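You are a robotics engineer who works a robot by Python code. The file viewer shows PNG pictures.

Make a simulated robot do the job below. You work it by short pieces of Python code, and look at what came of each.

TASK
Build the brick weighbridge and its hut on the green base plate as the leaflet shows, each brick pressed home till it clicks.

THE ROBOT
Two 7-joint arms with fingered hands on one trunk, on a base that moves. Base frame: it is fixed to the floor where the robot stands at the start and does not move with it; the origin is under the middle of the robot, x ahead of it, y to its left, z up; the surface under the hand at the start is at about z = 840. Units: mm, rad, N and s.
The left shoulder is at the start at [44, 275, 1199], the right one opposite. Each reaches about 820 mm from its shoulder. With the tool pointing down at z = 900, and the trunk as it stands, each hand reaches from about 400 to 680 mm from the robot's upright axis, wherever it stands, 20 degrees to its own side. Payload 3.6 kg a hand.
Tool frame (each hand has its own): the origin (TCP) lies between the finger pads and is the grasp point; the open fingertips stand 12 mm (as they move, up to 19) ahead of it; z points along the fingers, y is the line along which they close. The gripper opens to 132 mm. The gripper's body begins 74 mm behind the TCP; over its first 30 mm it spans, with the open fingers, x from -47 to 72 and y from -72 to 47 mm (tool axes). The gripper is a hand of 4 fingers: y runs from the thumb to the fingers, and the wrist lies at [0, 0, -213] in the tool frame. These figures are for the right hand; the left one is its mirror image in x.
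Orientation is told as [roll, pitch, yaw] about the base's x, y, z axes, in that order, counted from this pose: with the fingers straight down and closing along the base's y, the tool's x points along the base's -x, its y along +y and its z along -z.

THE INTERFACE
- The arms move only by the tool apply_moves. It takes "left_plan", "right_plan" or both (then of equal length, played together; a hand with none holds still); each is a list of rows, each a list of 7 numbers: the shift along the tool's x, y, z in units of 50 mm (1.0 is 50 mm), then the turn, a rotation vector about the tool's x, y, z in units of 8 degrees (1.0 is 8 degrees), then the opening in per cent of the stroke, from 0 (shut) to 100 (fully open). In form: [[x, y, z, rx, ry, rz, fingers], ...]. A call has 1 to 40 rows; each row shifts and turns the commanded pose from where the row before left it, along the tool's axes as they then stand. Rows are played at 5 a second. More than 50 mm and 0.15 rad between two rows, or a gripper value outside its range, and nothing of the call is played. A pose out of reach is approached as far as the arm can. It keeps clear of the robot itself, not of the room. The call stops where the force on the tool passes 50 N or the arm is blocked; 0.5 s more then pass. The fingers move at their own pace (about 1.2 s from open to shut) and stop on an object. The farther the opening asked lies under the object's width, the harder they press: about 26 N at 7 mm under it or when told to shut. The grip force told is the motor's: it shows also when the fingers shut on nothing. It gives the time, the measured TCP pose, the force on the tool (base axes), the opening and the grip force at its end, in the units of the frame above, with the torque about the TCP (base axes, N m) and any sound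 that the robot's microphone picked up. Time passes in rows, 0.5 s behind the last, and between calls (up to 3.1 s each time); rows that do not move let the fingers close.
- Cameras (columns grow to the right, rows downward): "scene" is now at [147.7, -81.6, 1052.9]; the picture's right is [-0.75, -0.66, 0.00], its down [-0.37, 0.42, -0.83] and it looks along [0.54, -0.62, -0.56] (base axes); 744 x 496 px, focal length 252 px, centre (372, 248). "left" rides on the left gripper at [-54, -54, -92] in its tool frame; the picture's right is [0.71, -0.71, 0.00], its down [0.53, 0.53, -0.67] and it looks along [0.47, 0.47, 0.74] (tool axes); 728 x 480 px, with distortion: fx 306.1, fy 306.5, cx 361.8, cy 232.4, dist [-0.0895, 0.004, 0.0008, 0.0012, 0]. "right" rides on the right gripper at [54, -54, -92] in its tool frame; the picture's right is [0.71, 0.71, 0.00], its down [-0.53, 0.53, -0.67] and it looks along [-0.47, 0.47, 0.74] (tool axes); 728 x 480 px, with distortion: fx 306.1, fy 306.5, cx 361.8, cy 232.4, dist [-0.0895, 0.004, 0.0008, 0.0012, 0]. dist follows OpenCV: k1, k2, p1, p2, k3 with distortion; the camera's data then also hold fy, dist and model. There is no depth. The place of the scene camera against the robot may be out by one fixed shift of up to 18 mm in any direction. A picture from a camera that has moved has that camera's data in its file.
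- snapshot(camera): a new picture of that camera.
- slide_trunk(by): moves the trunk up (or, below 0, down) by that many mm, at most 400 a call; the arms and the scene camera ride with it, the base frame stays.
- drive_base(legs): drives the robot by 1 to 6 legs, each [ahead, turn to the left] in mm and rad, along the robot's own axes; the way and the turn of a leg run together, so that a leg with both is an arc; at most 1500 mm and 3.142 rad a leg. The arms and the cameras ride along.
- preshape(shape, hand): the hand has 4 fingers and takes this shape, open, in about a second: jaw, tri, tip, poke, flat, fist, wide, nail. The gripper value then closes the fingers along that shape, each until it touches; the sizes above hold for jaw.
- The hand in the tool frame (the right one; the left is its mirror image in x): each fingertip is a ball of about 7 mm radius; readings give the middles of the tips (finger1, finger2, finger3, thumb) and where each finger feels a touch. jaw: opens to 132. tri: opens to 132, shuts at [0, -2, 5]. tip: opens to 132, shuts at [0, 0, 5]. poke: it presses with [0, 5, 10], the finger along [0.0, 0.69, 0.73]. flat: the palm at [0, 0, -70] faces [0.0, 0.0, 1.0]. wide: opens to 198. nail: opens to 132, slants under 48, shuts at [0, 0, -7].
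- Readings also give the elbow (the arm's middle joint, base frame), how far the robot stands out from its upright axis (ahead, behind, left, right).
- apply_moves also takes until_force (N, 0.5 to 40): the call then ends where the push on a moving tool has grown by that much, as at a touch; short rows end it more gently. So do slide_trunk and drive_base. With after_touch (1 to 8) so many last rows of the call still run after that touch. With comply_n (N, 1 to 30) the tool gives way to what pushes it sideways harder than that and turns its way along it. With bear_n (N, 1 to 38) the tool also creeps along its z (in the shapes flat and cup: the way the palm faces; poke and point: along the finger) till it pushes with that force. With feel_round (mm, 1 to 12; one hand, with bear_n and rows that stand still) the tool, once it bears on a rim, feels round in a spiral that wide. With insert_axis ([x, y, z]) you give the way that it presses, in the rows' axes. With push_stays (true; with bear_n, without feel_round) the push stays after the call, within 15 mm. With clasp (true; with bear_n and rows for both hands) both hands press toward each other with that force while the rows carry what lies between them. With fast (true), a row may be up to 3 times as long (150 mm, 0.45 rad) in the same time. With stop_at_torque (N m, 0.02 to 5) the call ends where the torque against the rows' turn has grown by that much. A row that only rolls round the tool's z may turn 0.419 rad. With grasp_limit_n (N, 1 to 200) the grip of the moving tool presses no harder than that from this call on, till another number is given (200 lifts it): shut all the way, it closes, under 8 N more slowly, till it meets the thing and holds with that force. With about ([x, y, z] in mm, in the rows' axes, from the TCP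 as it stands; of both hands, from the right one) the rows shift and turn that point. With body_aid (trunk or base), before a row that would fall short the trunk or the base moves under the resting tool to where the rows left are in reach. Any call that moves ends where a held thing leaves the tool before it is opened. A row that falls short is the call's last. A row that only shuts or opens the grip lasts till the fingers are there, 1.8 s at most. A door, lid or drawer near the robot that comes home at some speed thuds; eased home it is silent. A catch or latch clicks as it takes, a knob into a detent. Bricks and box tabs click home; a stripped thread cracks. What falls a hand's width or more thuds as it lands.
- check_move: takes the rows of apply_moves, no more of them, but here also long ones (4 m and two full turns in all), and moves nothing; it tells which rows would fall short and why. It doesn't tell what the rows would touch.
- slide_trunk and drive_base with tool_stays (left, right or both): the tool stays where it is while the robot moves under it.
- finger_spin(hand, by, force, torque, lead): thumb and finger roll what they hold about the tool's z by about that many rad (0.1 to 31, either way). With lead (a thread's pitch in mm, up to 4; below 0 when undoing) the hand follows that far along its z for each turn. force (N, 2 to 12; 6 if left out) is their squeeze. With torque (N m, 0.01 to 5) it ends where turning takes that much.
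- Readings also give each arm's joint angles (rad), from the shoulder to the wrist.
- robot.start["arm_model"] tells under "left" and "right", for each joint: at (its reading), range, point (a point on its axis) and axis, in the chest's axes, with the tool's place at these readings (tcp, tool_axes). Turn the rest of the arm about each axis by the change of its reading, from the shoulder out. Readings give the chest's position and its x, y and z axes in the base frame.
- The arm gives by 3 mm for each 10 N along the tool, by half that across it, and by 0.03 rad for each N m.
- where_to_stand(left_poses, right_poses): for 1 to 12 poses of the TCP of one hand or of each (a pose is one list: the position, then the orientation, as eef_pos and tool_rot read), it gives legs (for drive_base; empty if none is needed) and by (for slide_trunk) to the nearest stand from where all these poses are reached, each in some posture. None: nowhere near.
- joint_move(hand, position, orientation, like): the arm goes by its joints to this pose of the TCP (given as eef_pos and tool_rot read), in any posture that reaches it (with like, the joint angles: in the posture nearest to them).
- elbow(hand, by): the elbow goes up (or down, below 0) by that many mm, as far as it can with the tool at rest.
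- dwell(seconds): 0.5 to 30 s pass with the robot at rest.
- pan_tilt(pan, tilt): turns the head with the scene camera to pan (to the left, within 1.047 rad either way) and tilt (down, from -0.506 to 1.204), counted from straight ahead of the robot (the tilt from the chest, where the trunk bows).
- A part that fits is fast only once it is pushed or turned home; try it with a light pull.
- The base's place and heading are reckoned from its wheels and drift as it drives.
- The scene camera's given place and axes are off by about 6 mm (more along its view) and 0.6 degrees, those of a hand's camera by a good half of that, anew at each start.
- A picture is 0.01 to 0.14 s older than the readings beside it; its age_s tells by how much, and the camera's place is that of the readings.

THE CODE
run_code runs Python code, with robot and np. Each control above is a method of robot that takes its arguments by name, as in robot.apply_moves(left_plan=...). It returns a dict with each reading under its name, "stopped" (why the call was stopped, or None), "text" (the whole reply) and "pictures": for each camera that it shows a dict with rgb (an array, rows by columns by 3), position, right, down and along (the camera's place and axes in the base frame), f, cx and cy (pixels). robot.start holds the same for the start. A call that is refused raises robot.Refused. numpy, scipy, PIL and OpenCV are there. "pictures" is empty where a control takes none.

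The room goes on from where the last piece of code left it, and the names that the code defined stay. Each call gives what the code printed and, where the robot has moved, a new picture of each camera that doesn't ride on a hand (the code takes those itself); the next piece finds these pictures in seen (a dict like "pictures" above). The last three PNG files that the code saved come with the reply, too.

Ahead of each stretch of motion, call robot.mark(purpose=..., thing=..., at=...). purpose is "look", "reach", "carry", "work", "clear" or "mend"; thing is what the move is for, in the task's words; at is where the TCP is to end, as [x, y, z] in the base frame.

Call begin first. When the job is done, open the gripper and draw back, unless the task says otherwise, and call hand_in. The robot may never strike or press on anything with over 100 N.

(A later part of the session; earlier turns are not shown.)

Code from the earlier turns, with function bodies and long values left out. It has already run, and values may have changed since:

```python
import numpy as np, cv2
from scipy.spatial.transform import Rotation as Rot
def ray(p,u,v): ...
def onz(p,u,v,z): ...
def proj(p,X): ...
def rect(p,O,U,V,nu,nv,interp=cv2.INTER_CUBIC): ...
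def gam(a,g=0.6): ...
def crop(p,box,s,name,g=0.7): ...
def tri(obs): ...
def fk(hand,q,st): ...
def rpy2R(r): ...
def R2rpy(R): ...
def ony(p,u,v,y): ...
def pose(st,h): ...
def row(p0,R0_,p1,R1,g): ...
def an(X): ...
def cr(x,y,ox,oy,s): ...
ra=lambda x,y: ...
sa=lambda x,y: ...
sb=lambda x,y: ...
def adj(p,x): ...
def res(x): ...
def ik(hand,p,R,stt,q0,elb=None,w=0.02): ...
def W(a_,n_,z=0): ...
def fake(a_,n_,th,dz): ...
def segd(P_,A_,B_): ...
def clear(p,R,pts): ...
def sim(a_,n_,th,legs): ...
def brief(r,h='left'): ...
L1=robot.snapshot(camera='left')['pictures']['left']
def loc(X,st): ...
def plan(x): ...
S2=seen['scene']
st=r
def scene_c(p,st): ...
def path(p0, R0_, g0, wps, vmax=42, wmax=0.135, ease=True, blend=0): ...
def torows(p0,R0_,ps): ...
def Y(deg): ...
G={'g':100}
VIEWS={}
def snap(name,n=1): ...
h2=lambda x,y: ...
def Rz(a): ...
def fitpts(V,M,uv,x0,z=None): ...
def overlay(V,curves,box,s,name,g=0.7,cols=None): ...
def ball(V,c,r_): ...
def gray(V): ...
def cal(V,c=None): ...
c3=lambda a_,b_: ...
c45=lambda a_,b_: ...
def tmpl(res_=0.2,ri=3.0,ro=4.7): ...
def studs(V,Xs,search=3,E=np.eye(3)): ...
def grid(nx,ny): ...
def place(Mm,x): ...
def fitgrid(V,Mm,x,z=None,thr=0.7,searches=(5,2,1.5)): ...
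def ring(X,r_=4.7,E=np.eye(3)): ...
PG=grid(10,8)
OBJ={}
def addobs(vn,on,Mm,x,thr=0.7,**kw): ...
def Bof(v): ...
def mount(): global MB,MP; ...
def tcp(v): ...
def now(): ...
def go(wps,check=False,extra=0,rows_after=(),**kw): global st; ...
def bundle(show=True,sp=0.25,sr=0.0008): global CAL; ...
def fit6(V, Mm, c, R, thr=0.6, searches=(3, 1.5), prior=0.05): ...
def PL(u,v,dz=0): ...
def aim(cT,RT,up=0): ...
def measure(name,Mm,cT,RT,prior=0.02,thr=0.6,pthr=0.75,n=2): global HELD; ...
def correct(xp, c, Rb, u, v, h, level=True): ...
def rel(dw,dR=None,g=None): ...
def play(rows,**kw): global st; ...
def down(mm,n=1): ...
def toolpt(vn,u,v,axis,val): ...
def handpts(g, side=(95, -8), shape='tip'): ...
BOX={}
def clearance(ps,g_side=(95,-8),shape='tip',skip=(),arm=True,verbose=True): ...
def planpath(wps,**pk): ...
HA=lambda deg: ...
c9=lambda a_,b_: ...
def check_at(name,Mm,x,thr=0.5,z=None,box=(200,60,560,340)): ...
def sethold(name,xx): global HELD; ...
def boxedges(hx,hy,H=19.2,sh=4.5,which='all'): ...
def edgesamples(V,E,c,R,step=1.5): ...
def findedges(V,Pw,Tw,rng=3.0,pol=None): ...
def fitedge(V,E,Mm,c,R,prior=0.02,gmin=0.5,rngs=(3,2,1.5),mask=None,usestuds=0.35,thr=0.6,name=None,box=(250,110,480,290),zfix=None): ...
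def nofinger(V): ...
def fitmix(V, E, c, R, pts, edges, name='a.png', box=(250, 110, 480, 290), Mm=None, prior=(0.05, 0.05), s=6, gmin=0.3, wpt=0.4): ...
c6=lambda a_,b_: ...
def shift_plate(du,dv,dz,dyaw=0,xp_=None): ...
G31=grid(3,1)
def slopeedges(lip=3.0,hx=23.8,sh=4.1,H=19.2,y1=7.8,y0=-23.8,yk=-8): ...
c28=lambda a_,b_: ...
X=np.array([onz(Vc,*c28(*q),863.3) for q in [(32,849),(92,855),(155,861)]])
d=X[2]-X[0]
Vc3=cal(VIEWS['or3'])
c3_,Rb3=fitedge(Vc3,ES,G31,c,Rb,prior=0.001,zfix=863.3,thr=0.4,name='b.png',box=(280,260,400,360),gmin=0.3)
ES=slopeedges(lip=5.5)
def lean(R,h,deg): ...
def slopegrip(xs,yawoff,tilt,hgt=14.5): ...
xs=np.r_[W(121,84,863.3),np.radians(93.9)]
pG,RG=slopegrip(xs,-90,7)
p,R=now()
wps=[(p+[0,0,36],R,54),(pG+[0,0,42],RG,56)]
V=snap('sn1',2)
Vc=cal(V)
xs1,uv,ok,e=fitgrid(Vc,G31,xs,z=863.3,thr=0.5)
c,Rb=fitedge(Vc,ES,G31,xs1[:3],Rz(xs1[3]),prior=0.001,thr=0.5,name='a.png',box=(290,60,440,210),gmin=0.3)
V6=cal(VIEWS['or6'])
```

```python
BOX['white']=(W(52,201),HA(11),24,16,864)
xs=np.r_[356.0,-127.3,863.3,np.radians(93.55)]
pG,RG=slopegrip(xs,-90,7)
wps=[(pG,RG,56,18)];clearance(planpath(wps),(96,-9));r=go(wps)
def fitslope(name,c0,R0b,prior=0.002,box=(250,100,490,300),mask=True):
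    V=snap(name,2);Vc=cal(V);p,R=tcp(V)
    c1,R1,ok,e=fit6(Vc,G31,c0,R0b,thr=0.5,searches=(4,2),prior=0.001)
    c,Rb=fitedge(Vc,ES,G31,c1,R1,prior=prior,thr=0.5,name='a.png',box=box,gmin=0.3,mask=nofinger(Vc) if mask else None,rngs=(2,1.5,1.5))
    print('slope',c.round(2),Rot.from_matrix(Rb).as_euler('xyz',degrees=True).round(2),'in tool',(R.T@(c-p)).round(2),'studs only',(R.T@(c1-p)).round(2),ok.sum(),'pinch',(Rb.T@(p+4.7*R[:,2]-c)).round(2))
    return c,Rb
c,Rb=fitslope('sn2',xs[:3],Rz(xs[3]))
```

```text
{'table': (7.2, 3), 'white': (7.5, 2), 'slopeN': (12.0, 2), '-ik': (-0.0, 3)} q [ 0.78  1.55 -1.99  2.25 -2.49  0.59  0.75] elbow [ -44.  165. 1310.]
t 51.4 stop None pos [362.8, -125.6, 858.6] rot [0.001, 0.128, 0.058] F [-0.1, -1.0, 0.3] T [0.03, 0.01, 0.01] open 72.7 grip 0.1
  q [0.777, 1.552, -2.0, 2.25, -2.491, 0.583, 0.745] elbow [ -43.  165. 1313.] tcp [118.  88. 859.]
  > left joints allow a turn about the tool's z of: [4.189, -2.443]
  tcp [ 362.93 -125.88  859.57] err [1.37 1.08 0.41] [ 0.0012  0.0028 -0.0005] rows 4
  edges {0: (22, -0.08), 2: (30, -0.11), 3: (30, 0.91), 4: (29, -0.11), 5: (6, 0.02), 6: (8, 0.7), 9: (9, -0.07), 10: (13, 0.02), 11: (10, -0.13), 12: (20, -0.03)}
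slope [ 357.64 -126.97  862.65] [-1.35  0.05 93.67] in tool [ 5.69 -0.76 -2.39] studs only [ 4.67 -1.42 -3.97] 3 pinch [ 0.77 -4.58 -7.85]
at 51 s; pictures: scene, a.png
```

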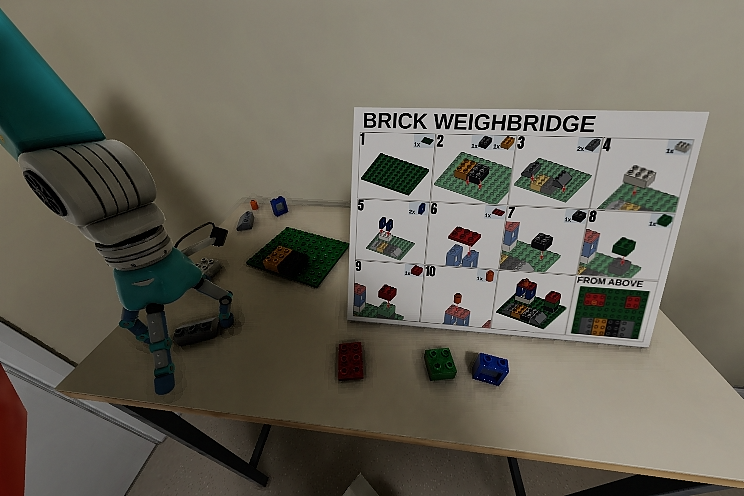

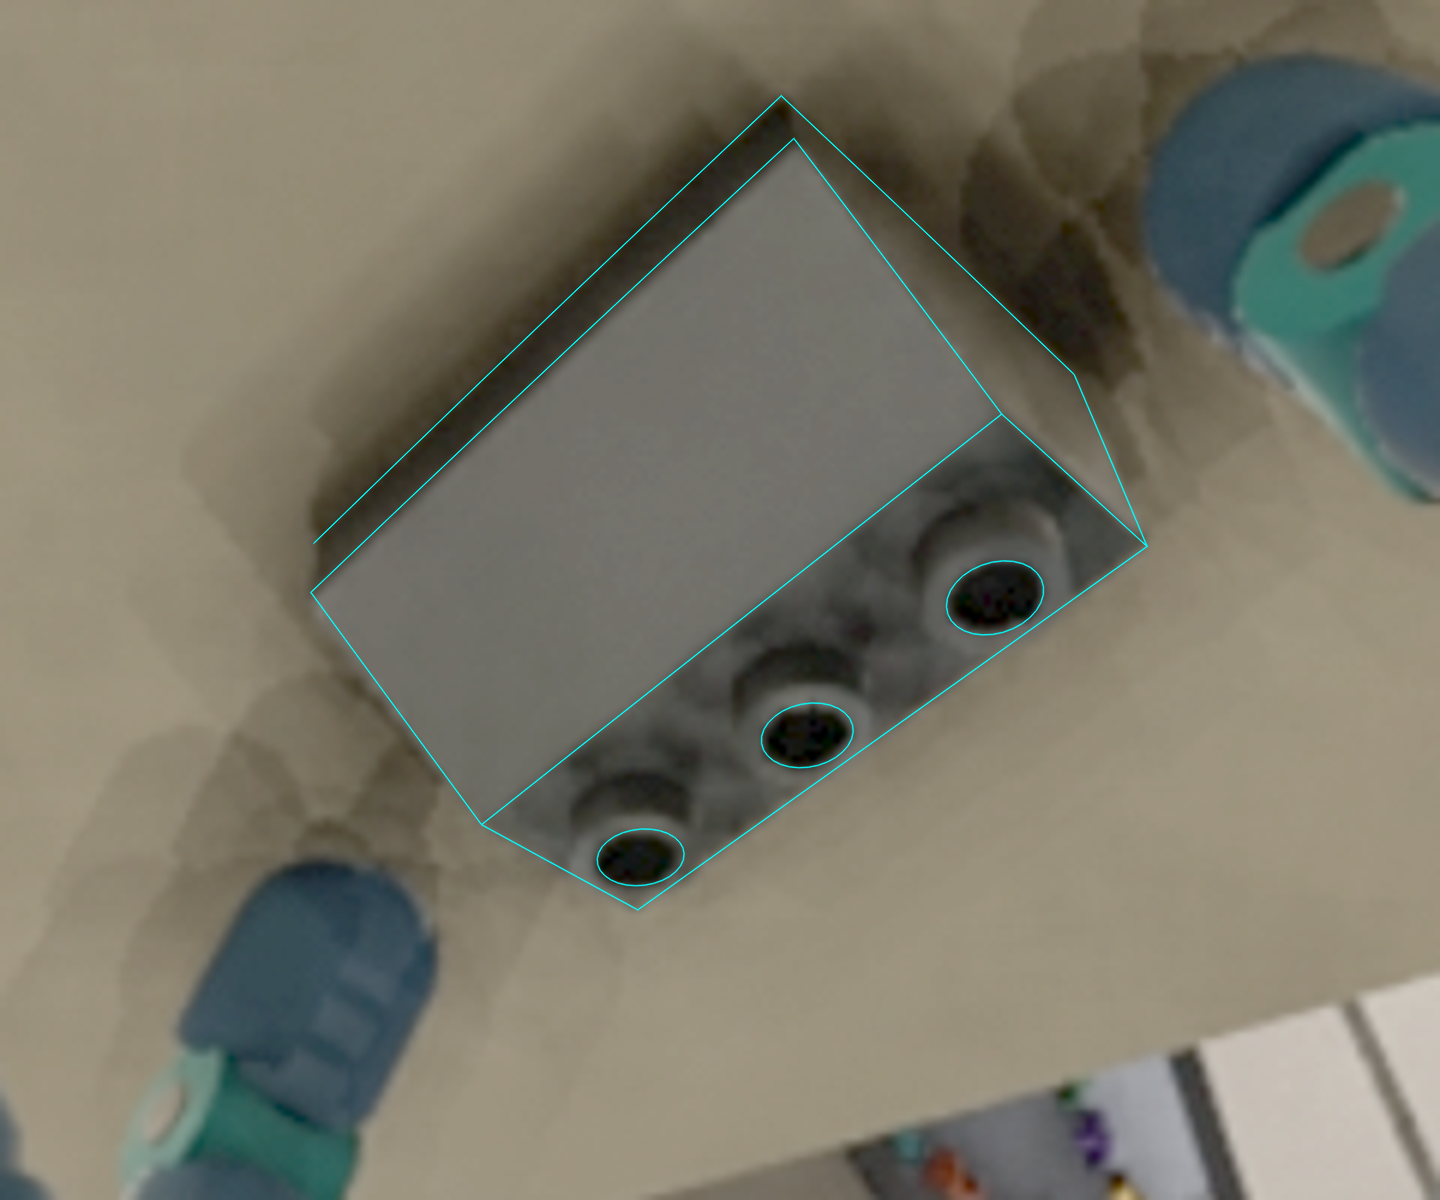

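```python
ES=slopeedges(lip=6.4,hx=23.7,y1=7.7,y0=-23.7,yk=-8)
for vn in('sn1','sn2'):
    Vc=cal(VIEWS[vn]);c_,R_=fitedge(Vc,ES,G31,c,Rz(xs[3]),prior=0.002,thr=0.5,gmin=0.3);print(c_.round(2),Rot.from_matrix(R_).as_euler('xyz',degrees=True).round(2))
r=play([[0,0,0,0,0,0,26]],grasp_limit_n=12);print(r['left_fingertips'])
c,Rb=fitslope('sn3',c,Rz(xs[3]),prior=0.004)
```

```text
edges {0: (19, -0.26), 3: (19, 0.43), 4: (29, -0.17), 5: (8, 0.37), 6: (11, -0.63), 9: (8, 0.02), 10: (11, -0.47), 11: (5, 0.32), 12: (17, 0.22)}
[ 358.74 -127.24  862.7 ] [-0.01 -0.06 93.1 ]
  edges {0: (23, -0.1), 2: (30, -0.0), 3: (30, 0.05), 4: (29, 0.05), 5: (7, -0.33), 6: (11, 0.31), 9: (9, -0.04), 10: (12, -0.09), 11: (10, -0.11), 12: (18, 0.11)}
[ 358.17 -127.24  863.29] [-1.12  0.01 93.59]
t 52.7 stop None pos [363.1, -125.9, 858.7] rot [0.001, 0.123, 0.059] F [0.2, 0.5, -0.2] T [0.0, 0.02, 0.04] open 44.8 grip 12.0
  q [0.777, 1.552, -1.998, 2.25, -2.491, 0.583, 0.745] elbow [ -43.  165. 1313.] tcp [118.  88. 859.]
  > left_mean force: [-0.07, 0.17, -0.03]
  > left_touch: [-, [0.4, 25.8, 4.9], -, [0.8, -22.6, 4.9]]
  > left joints allow a turn about the tool's z of: [4.189, -2.443]
[[-88.2, 0.0, -2.1], [-0.1, 29.9, 5.2], [88.0, 0.3, -1.7], [-0.2, -26.8, 5.3]]
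  edges {0: (20, -0.17), 2: (30, -0.02), 3: (30, 0.1), 4: (29, 0.01), 6: (8, 0.22), 9: (5, 0.23), 10: (11, -0.05), 12: (11, -0.21)}
slope [ 358.29 -124.66  863.9 ] [-1.17 -0.07 93.33] in tool [ 5.39  1.98 -3.66] studs only [ 5.27  1.83 -4.01] 3 pinch [-1.96 -4.14 -9.05]
at 53 s; pictures: scene, a.png
```

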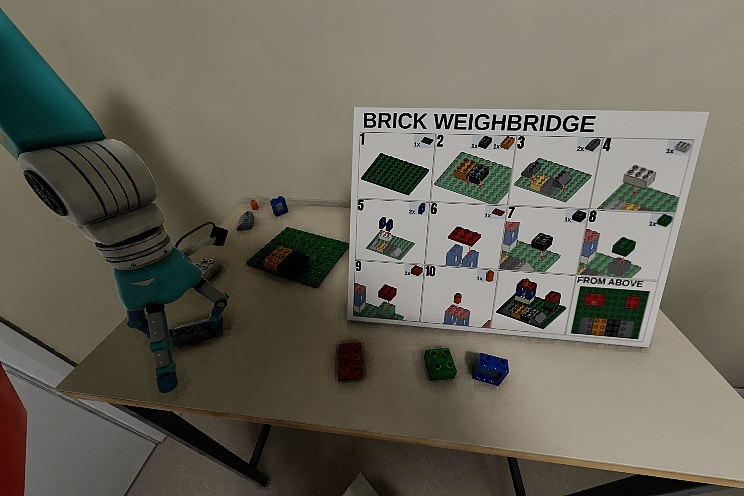

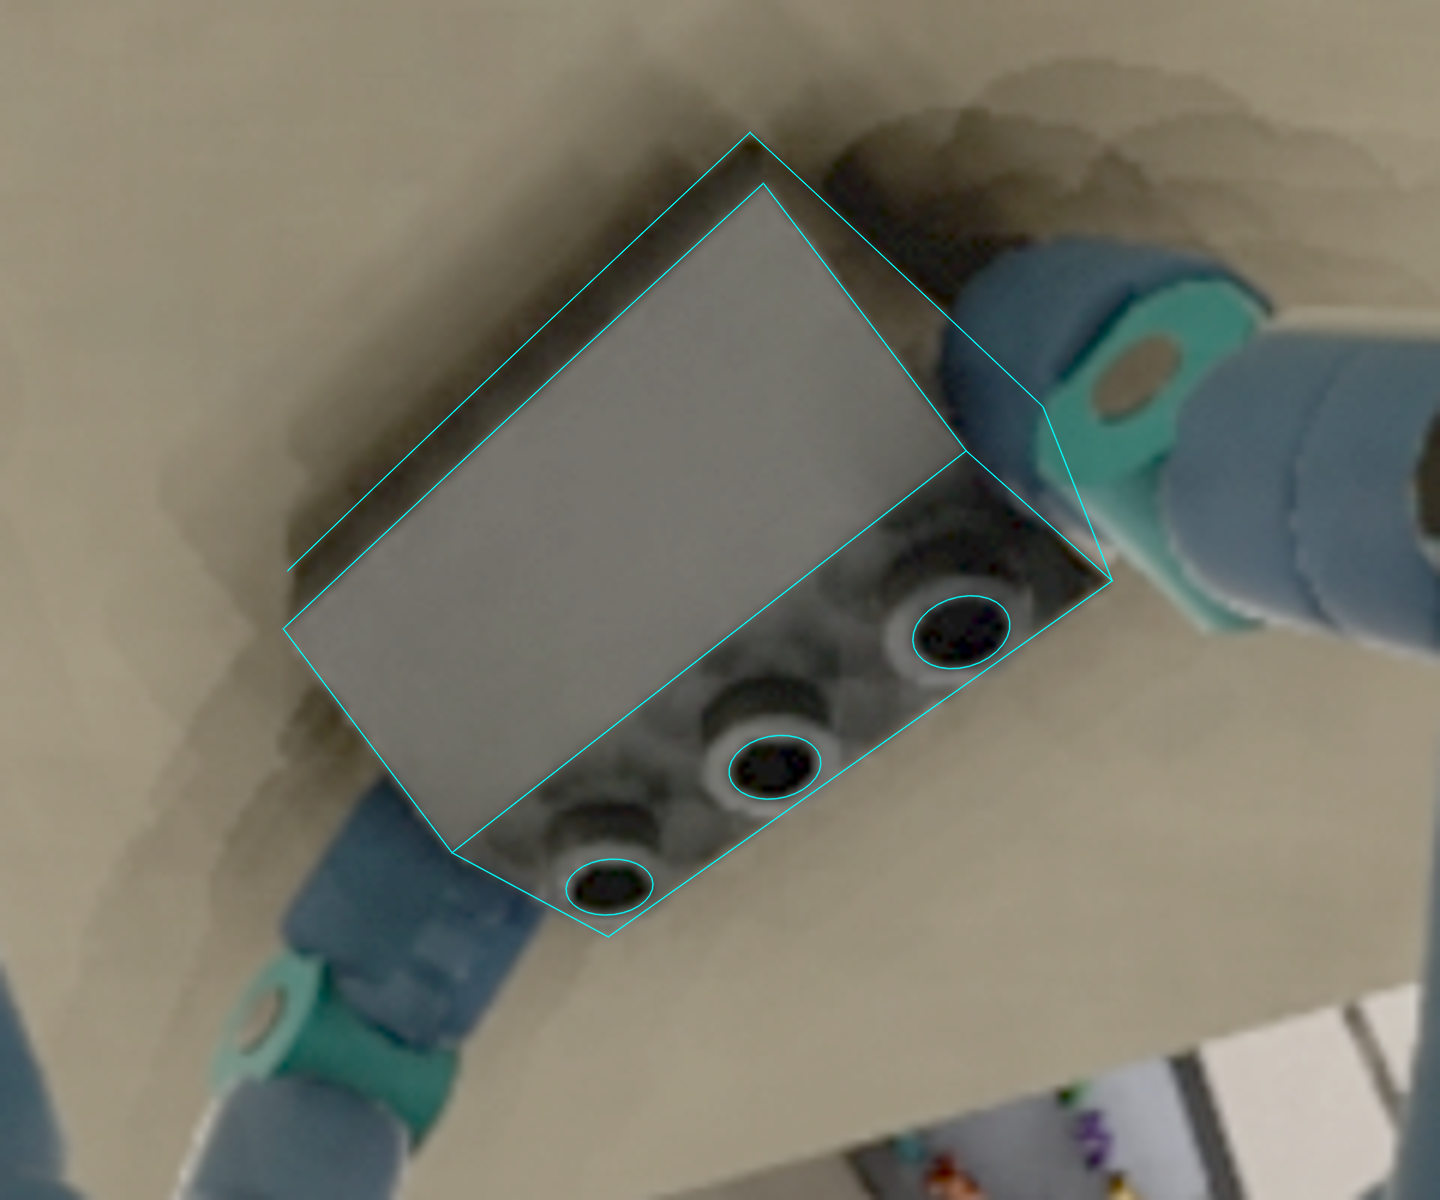

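```python
Vc=cal(VIEWS['sn3']);c,Rb=fitedge(Vc,ES,G31,c,Rz(np.radians(93.35)),prior=0.0001,thr=0.5,gmin=0.3,mask=nofinger(Vc));p,R=tcp(VIEWS['sn3'])
HELD=[R.T@(c-p),R.T@Rb];print(HELD[0],Rot.from_matrix(Rb).as_euler('xyz',degrees=True))
OBJ['plate']=np.array([507.9,-278.0,850.8,np.radians(-126.6)])
RT=Rz(OBJ['plate'][3]+np.pi/2)
pT,RtT=aim(PL(44,-40,19.2),RT,10.5);print(an(pT),np.degrees(R2rpy(RtT)))
Rm=Rz(np.radians(-105))@R
wps=[(p+[0,0,42],Rz(np.radians(-8))@R,26),(W(195,185,903),Rm,26),(pT+[0,0,20],RtT,26),(pT,RtT,26,16)]
clearance(planpath(wps),(88,-2),skip=('slopeN',));clearance([(*aim(PL(40,-40,19.2),RT),26)],(88,-2),skip=('slopeN',));go(wps,check=True)
```

```text
edges {0: (21, -0.64), 2: (30, 0.13), 3: (30, 0.19), 4: (29, -0.17), 6: (8, 0.34), 9: (5, 0.06), 10: (11, 0.02), 12: (9, -0.12)}
[ 5.11419376  1.8939149  -4.09599454] [-0.0003651  -0.00008421 93.39094586]
[243. 224. 876.] [   0.04791461    7.11216967 -126.45851306]
{'leaflet': (17.3, 17), 'table': (18.9, 19), 'black': (9.6, 19), 'white': (17.2, 0), 'yellow': (11.4, 19), 'plate': (12.9, 19), 'forearm': (33.2, 19), '-ik': (-0.0, 19)} q [ 1.39  1.1  -2.27  1.94 -1.98  0.71 -1.51] elbow [ 119.  243. 1333.]
{'leaflet': (18.4, 0), 'table': (8.4, 0), 'black': (5.5, 0), 'yellow': (4.4, 0), 'plate': (2.4, 0), 'forearm': (32.4, 0), '-ik': (-0.0, 0)} q [ 1.48  0.99 -2.45  1.91 -1.99  0.57 -1.41] elbow [ 152.  246. 1342.]
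20 rows: every row is in reach
left fingertips at the last pose, as now bent (base frame): [[392.0, -362.0, 866.0], [468.0, -309.0, 870.0], [496.0, -222.0, 888.0], [423.0, -275.0, 870.0]]
at 53 s; pictures: scene
```

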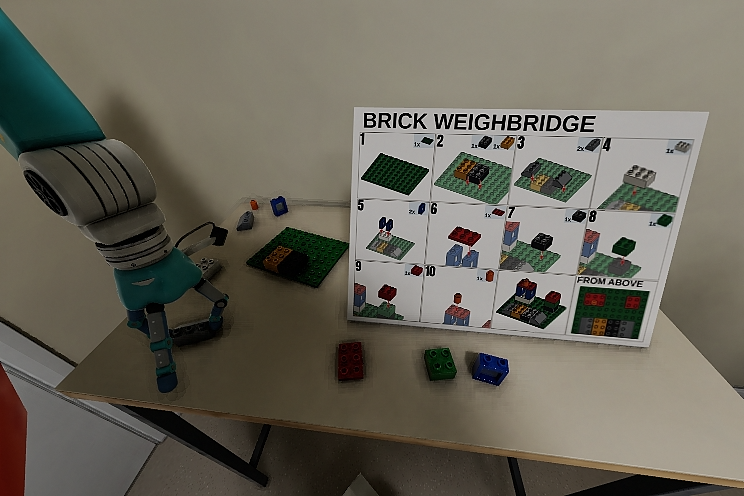

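```python
robot.mark(purpose='carry',thing='grey slope for the right side',at=aim(PL(40,-40,19.2),RT)[0].round().tolist())
r=go(wps);print(r['left_fingertips'])
def plateonly(name,thr=0.75,n=2,extra=()):
    V=snap(name,n);Vc=cal(V);p,R=tcp(V)
    Mm=np.vstack([PG]+[np.array(x_,float) for x_ in extra])
    xp,uv,okP,e=fitgrid(Vc,Mm,OBJ['plate'],thr=thr,searches=(3,1.5,1.5))
    c=p+R@HELD[0];Rb=R@HELD[1];eu=Rot.from_matrix(Rz(xp[3]).T@Rb).as_euler('xyz',degrees=True)
    print('plate',xp[:3].round(2),np.degrees(xp[3]).round(2),okP.sum(),e[okP].mean().round(2),'held in plate axes',(Rz(xp[3]).T@(c-xp[:3])).round(2),eu.round(2))
    return Vc,xp,c,Rb,[ring(X) for X in place(Mm,xp)[okP]]
def wire(V,E,c,R,Mm):
    Id=edgesamples(V,E,c,R)[2];return [np.linspace(a_,b_,6)@R.T+c for k,(a_,b_,_) in enumerate(E) if k in Id]+[ring(X_,3.1,R) for X_ in Mm@R.T+c]
YB=[[u,v,19.2] for u in(-24,-8,8,24) for v in(-56,-40,-24)]
Vc,xp,c,Rb,cv=plateonly('sn4',extra=[YB[:6]])
overlay(Vc,cv+wire(Vc,ES,c,Rb,G31),(100,0,640,380),2.8,'a.png',0.6)
```

```text
t 57.1 stop None pos [444.6, -292.4, 875.5] rot [0.004, 0.13, -2.207] F [0.4, 0.4, -0.2] T [-0.02, -0.03, 0.03] open 44.8 grip 12.3
  q [1.295, 1.159, -2.122, 1.962, -2.002, 0.815, -1.555] elbow [  96.  239. 1316.] tcp [244. 224. 876.]
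  > left_touch: [-, [0.1, 24.7, 4.6], -, [0.1, -23.0, 4.6]]
  > left joints allow a turn about the tool's z of: [1.571, -4.887]
  tcp [ 444.79 -290.33  875.55] err [-0.53  1.7  -0.25] [ 0.0023 -0.0061  0.0012] rows 20
[[-76.6, -0.4, 4.0], [-0.1, 29.9, 5.2], [74.6, 0.4, 3.8], [-0.2, -26.8, 5.3]]
plate [ 509.02 -276.37  850.61] -126.56 36 0.26 held in plate axes [ 44.92 -41.42  29.67] [ 0.31 -0.2  90.03]
at 57 s; pictures: scene, a.png
```

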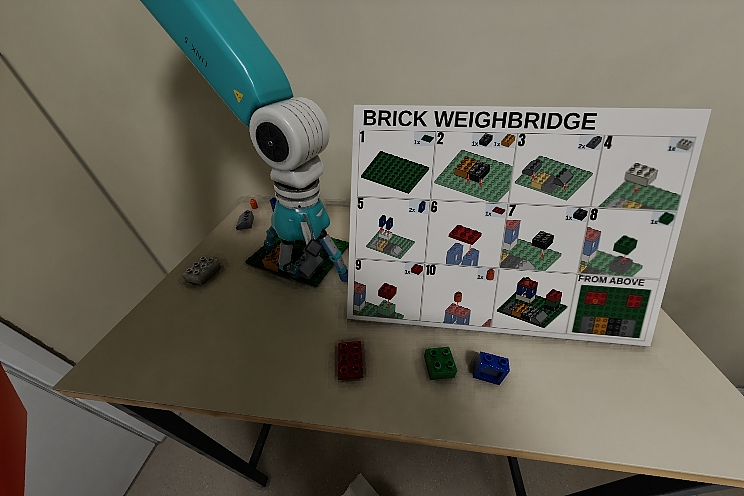

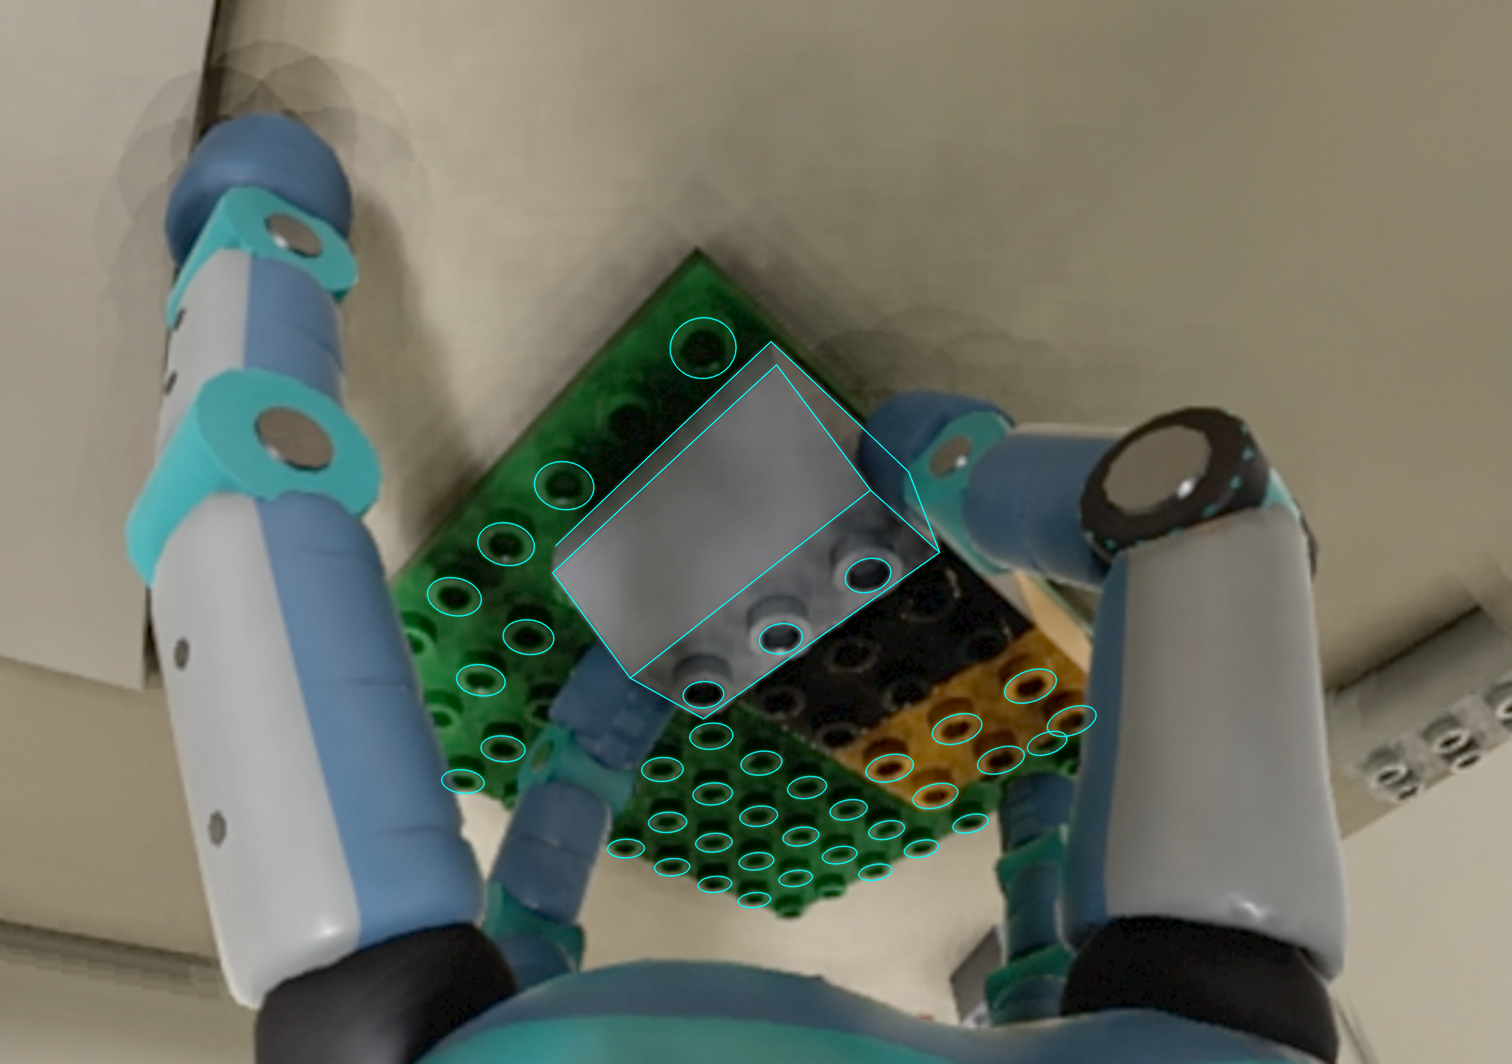

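```python
r=play([shift_plate(-4.7,1.4,-4.6,0)]);print(r['left_fingertips'])
Vc,xp,c,Rb,cv=plateonly('sn5',extra=[YB[:6]])
c2,Rb2=fitedge(Vc,ES,G31,c,Rb,prior=0.004,thr=0.5,gmin=0.3,mask=nofinger(Vc),rngs=(2,1.5));print((Rz(xp[3]).T@(c2-xp[:3])).round(2),Rot.from_matrix(Rz(xp[3]).T@Rb2).as_euler('xyz',degrees=True).round(2))
overlay(Vc,wire(Vc,ES,c,Rb,G31),(250,100,540,340),5,'a.png',0.6)
```

```text
t 57.6 stop None pos [447.6, -288.8, 869.7] rot [0.003, 0.131, -2.204] F [-0.2, 0.5, -0.5] T [-0.01, 0.03, 0.03] open 44.8 grip 12.4
  q [1.281, 1.159, -2.124, 1.948, -2.007, 0.805, -1.564] elbow [  93.  237. 1315.] tcp [240. 225. 870.]
  > left_touch: [-, [-0.3, 25.4, 5.3], -, [-0.1, -22.6, 4.6]]
  > left joints allow a turn about the tool's z of: [1.571, -4.887]
[[-76.6, -0.4, 4.0], [-0.1, 29.9, 5.2], [74.6, 0.4, 3.8], [-0.2, -26.8, 5.3]]
plate [ 508.38 -277.69  850.93] -126.56 37 0.25 held in plate axes [ 40.11 -40.98  24.55] [ 0.37 -0.25 90.07]
  edges {0: (30, 0.01), 2: (30, 0.0), 3: (30, 0.03), 4: (30, 0.06), 5: (3, -0.13), 6: (7, 0.09), 9: (5, -0.04), 10: (10, -0.0), 11: (1, 0.43), 12: (11, -0.05)}
[ 40.35 -41.19  24.99] [ 0.59 -0.6  89.94]
at 58 s; pictures: scene, a.png
```

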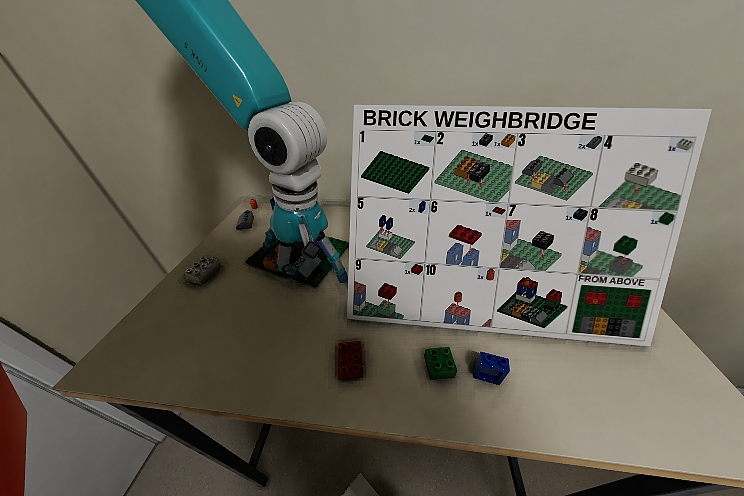

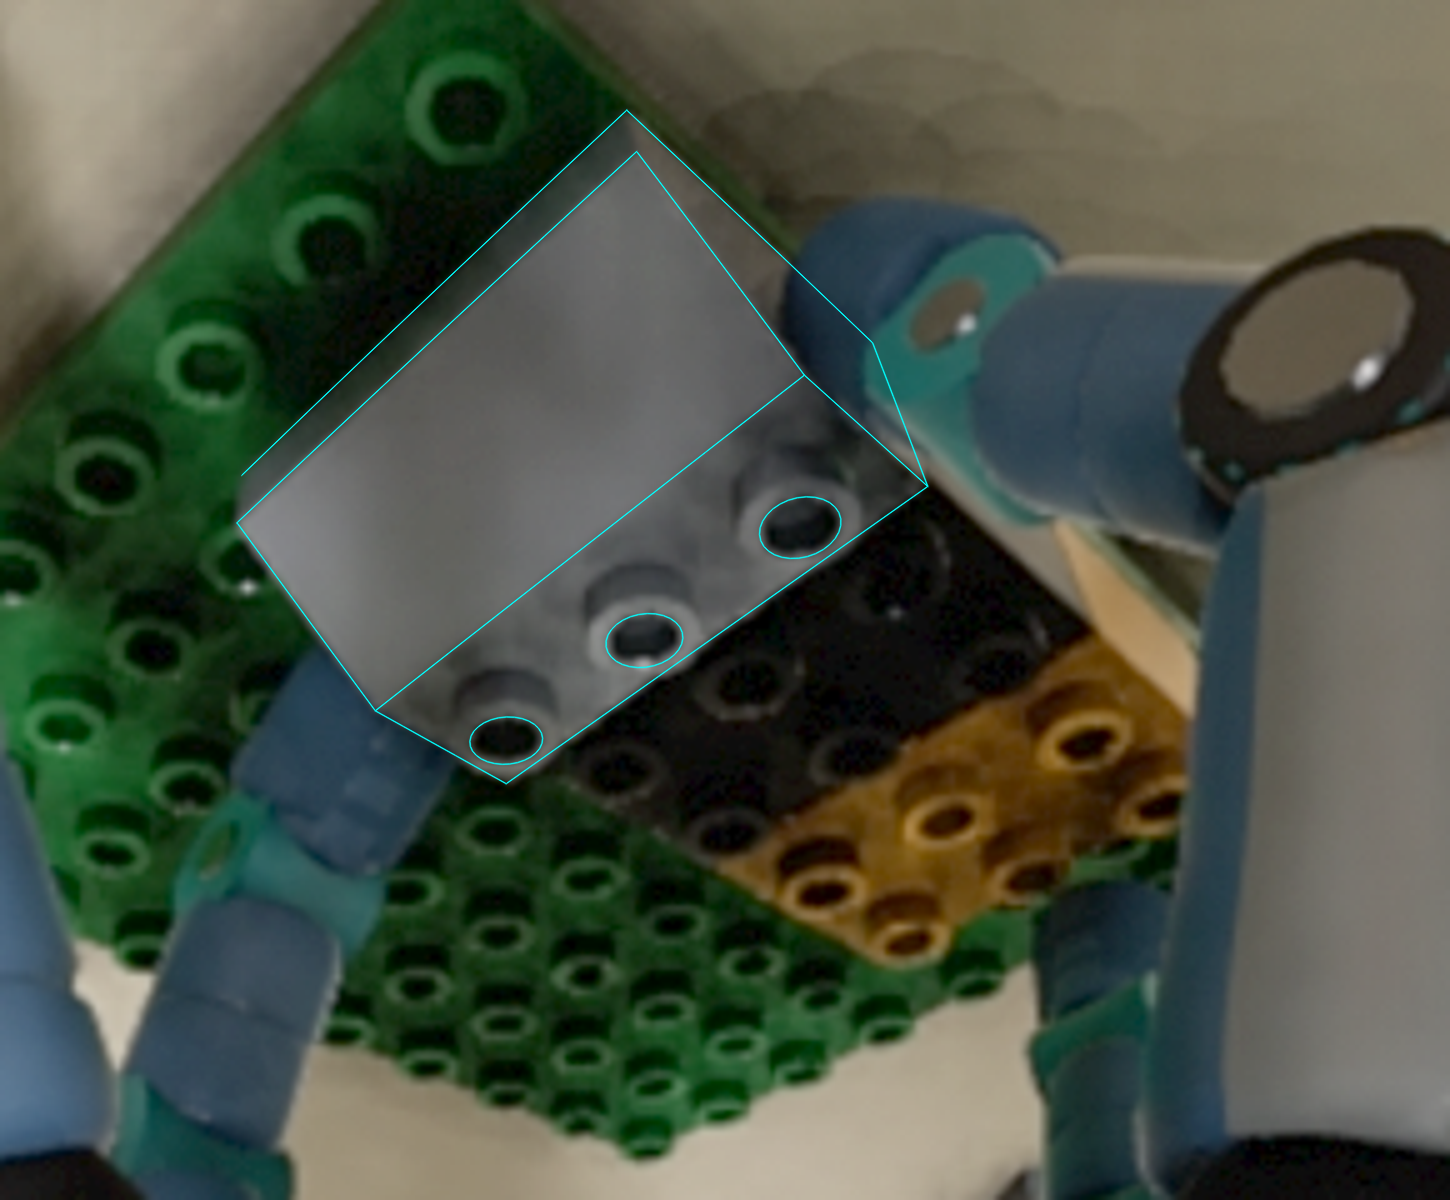

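```python
def vdown(mm,n=1):
    p,R=now();d=R.T@np.array([0,0,-mm])/50;return [[float(d[0]),float(d[1]),float(d[2]),0,0,0,G['g']]]*n
robot.mark(purpose='work',thing='grey slope for the right side',at=[448,-289,865])
r=play([shift_plate(-0.1,1.0,-0.5,0)]+vdown(1.5,10),until_force=17,grasp_limit_n=20);print(r['left_fingertips'])
Vc,xp,c,Rb,cv=plateonly('sn6',extra=[YB[:6]])
c2,Rb2=fitedge(Vc,ES,G31,c,Rb,prior=0.01,thr=0.5,gmin=0.3,mask=nofinger(Vc),rngs=(3,2,1.5));print((Rz(xp[3]).T@(c2-xp[:3])).round(2),Rot.from_matrix(Rz(xp[3]).T@Rb2).as_euler('xyz',degrees=True).round(2))
overlay(Vc,wire(Vc,ES,xp[:3]+Rz(xp[3])@[40,-40,19.2],Rz(xp[3]+np.pi/2),G31),(250,100,540,340),5,'a.png',0.6)
```

```text
t 60.4 stop stopped in row 11 (left hand): the force on the tool changed by as much as was asked; the commanded pose now lies on the row's line, as far along as the tool got pos [449.8, -290.7, 863.3] rot [0.008, 0.134, -2.203] F [-0.9, 1.1, 3.9] T [0.03, 0.03, -0.01] open 44.6 grip 20.5
  q [1.267, 1.141, -2.119, 1.923, -2.009, 0.803, -1.56] elbow [  97.  238. 1310.] tcp [241. 228. 863.]
  > left_touch: [-, [-0.1, 23.7, 3.8], [71.9, -0.4, 5.0], [-0.1, -22.8, 4.6]]
  > left joints allow a turn about the tool's z of: [1.571, -4.887]
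  > heard: click
  > stopped in row 11 (left hand): the force on the tool changed by as much as was asked; the commanded pose now lies on the row's line, as far along as the tool got
[[-76.6, -0.4, 4.0], [0.2, 27.9, 4.4], [77.5, 0.2, 3.4], [-0.2, -26.8, 5.3]]
plate [ 508.78 -277.67  851.34] -126.24 36 0.2 held in plate axes [ 40.12 -39.91  18.68] [ 0.58 -0.43 89.94]
  edges {0: (30, -0.04), 2: (30, 0.01), 3: (30, 0.03), 4: (17, 0.05), 5: (3, 0.16), 6: (7, 0.21), 9: (5, 0.1), 10: (10, -0.02), 12: (11, -0.1)}
[ 40.12 -40.12  19.65] [ 0.12 -1.07 89.54]
at 60 s; pictures: scene, a.png
```

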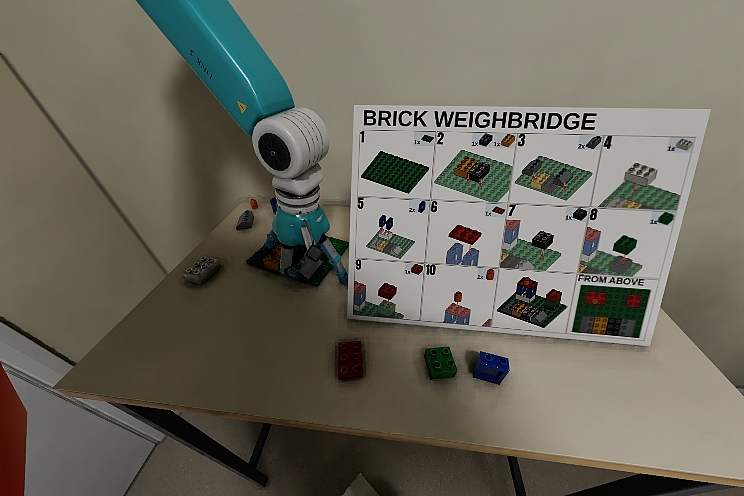

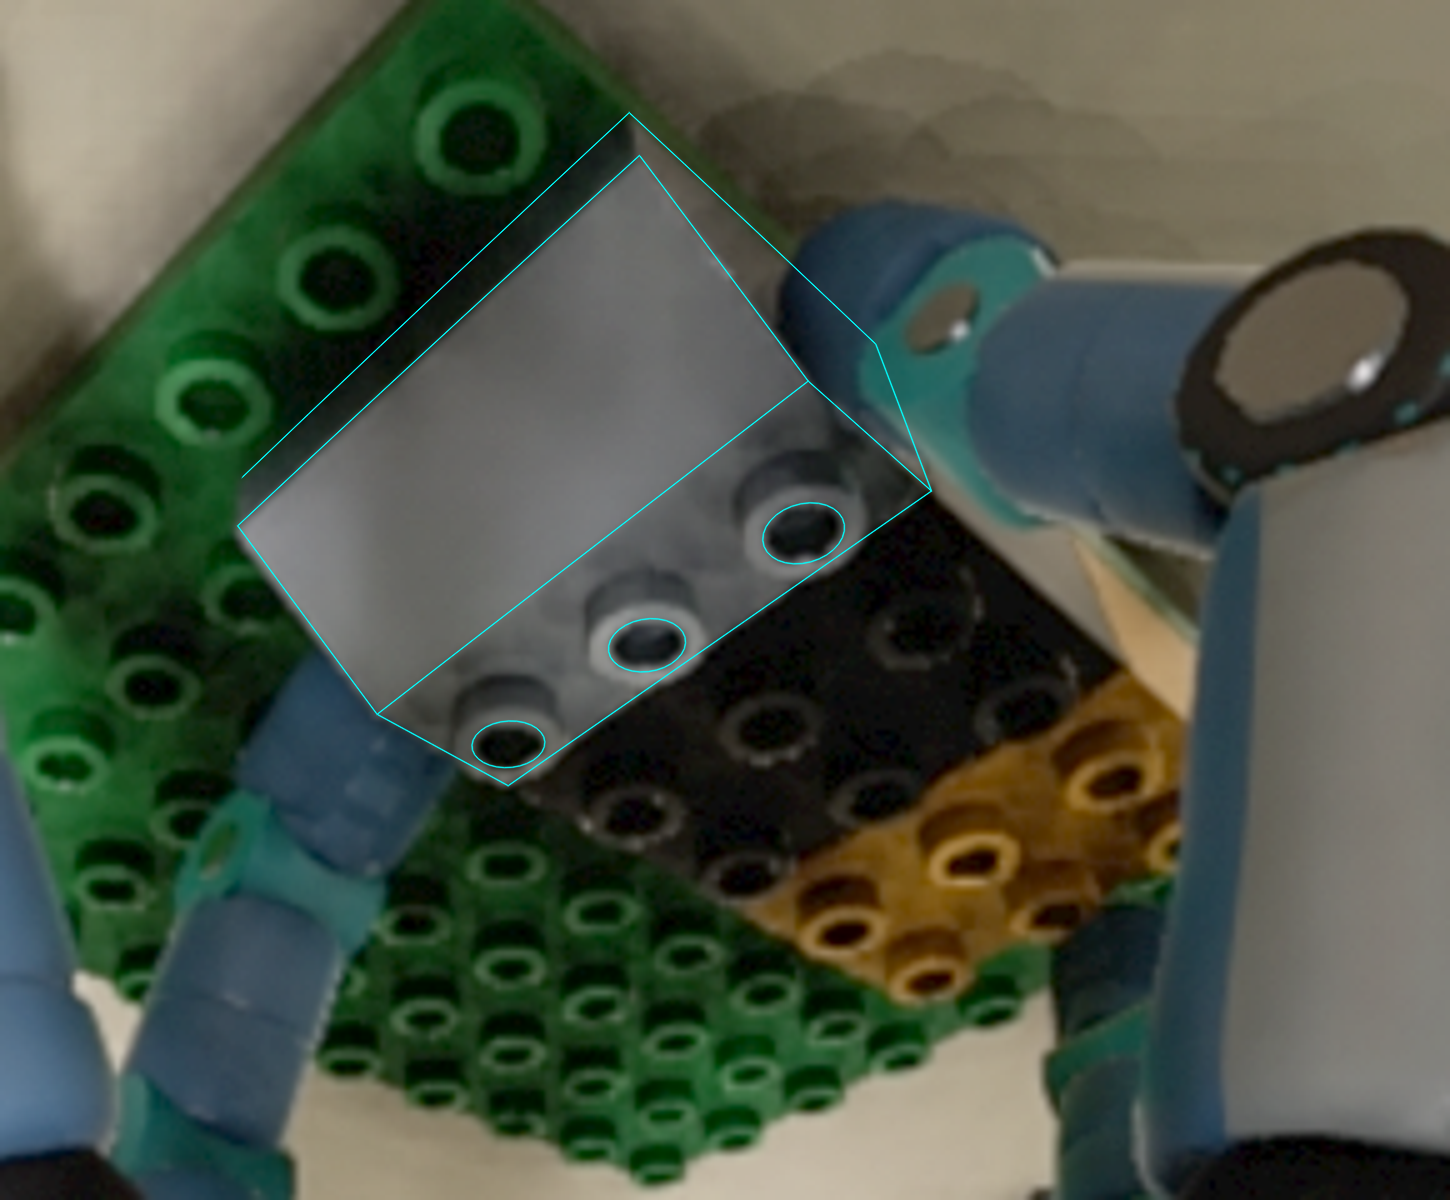

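```python
OBJ['plate']=np.array([508.2,-277.9,850.8,np.radians(-126.4)])
BOX['slopeR']=(PL(48,-40),OBJ['plate'][3],16,24,870);BOX.pop('slopeN')
L1c=cal(L1);c9b=lambda a_,b_:cr(a_,b_,20,0,9)
print('slopeF studs',[an(onz(L1c,*c9b(*q),863)) for q in [(688,868),(757,863),(822,860)]],'corners',[an(onz(L1c,*c9b(*q),840)) for q in [(908,787),(968,935)]])
print('round',an(onz(L1c,*c9b(462,860),863)),'win',[an(onz(L1c,*c9b(*q),z)) for q,z in [((505,405),840),((632,523),840),((345,503),878),((470,630),878)]])
print('plate corner',an(onz(L1c,*c9b(820,355),846)),an(PL(-80,64,-4)))
```

```text
slopeF studs [array([ 49., 385., 863.]), array([ 54., 370., 863.]), array([ 59., 356., 863.])] corners [array([ 68., 351., 840.]), array([ 39., 340., 840.])]
round [ 36. 437. 863.] win [array([124., 433., 840.]), array([107., 407., 840.]), array([113., 440., 878.]), array([ 95., 415., 878.])]
plate corner [152. 360. 846.] [148. 361. 847.]
at 60 s; pictures: none, as the robot has not moved
```

```python
xs=np.r_[W(51,371,863.3),np.radians(178)]
BOX['slopeF']=(xs[:3]-8*Rz(xs[3])[:,1],xs[3],24,16,864);BOX['round']=(W(33,438),0,8,8,864);BOX['winF']=(W(106,426),HA(34),16,8,883)
pG,RG=slopegrip(xs,90,11,15)
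robot.mark(purpose='clear',thing='grey slope for the right side',at=[450,-290,895])
r=play(vdown(-0.8)+[[0,0,0,0,0,0,48]])
p,R=now()
robot.mark(purpose='reach',thing='grey slope for the left side',at=pG.round().tolist())
wps=[(p+[0,0,24],R,50),(W(205,250,912),R,52),(pG+[0,0,48],RG,52)]
b=clearance(planpath(wps+[(pG,RG,52)]))
if b['leaflet'][0]>3:
    r=go(wps)
    V=snap('sf1',2);crop(V,(0,0,728,480),2,'l.png',0.7)
```

```text
t 62.0 stop None pos [449.4, -290.3, 863.5] rot [0.009, 0.127, -2.213] F [0.4, -0.4, -0.1] T [0.0, -0.03, -0.03] open 64.0 grip 0.0
  q [1.264, 1.147, -2.121, 1.93, -2.023, 0.794, -1.562] elbow [  96.  237. 1311.] tcp [240. 228. 864.]
  > left joints allow a turn about the tool's z of: [1.571, -4.887]
{'leaflet': (22.8, 0), 'table': (1.3, 8), 'black': (15.0, 0), 'winF': (15.8, 8), 'slopeF': (9.8, 8), 'round': (8.8, 8), 'yellow': (28.1, 1), 'plate': (22.6, 0), 'slopeR': (11.1, 0), 'forearm': (39.3, 0), '-ik': (-0.0, 8)} q [ 0.87  1.46 -1.9   1.27 -0.69  0.49 -2.81] elbow [ -18.  185. 1301.]
t 64.1 stop None pos [651.9, -160.8, 907.5] rot [-0.004, -0.19, -1.602] F [0.1, -0.5, 0.3] T [-0.02, 0.0, 0.02] open 68.0 grip 0.2
  q [0.949, 1.597, -1.874, 1.405, -0.843, 0.56, -2.67] elbow [ -35.  173. 1336.] tcp [ 47. 370. 908.]
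  > left joints allow a turn about the tool's z of: [0.349, -6.109]
  tcp [ 651.06 -160.28  907.06] err [-0.41 -1.22 -0.55] [0.0009 0.0032 0.0012] rows 8
at 64 s; pictures: scene, l.png
```

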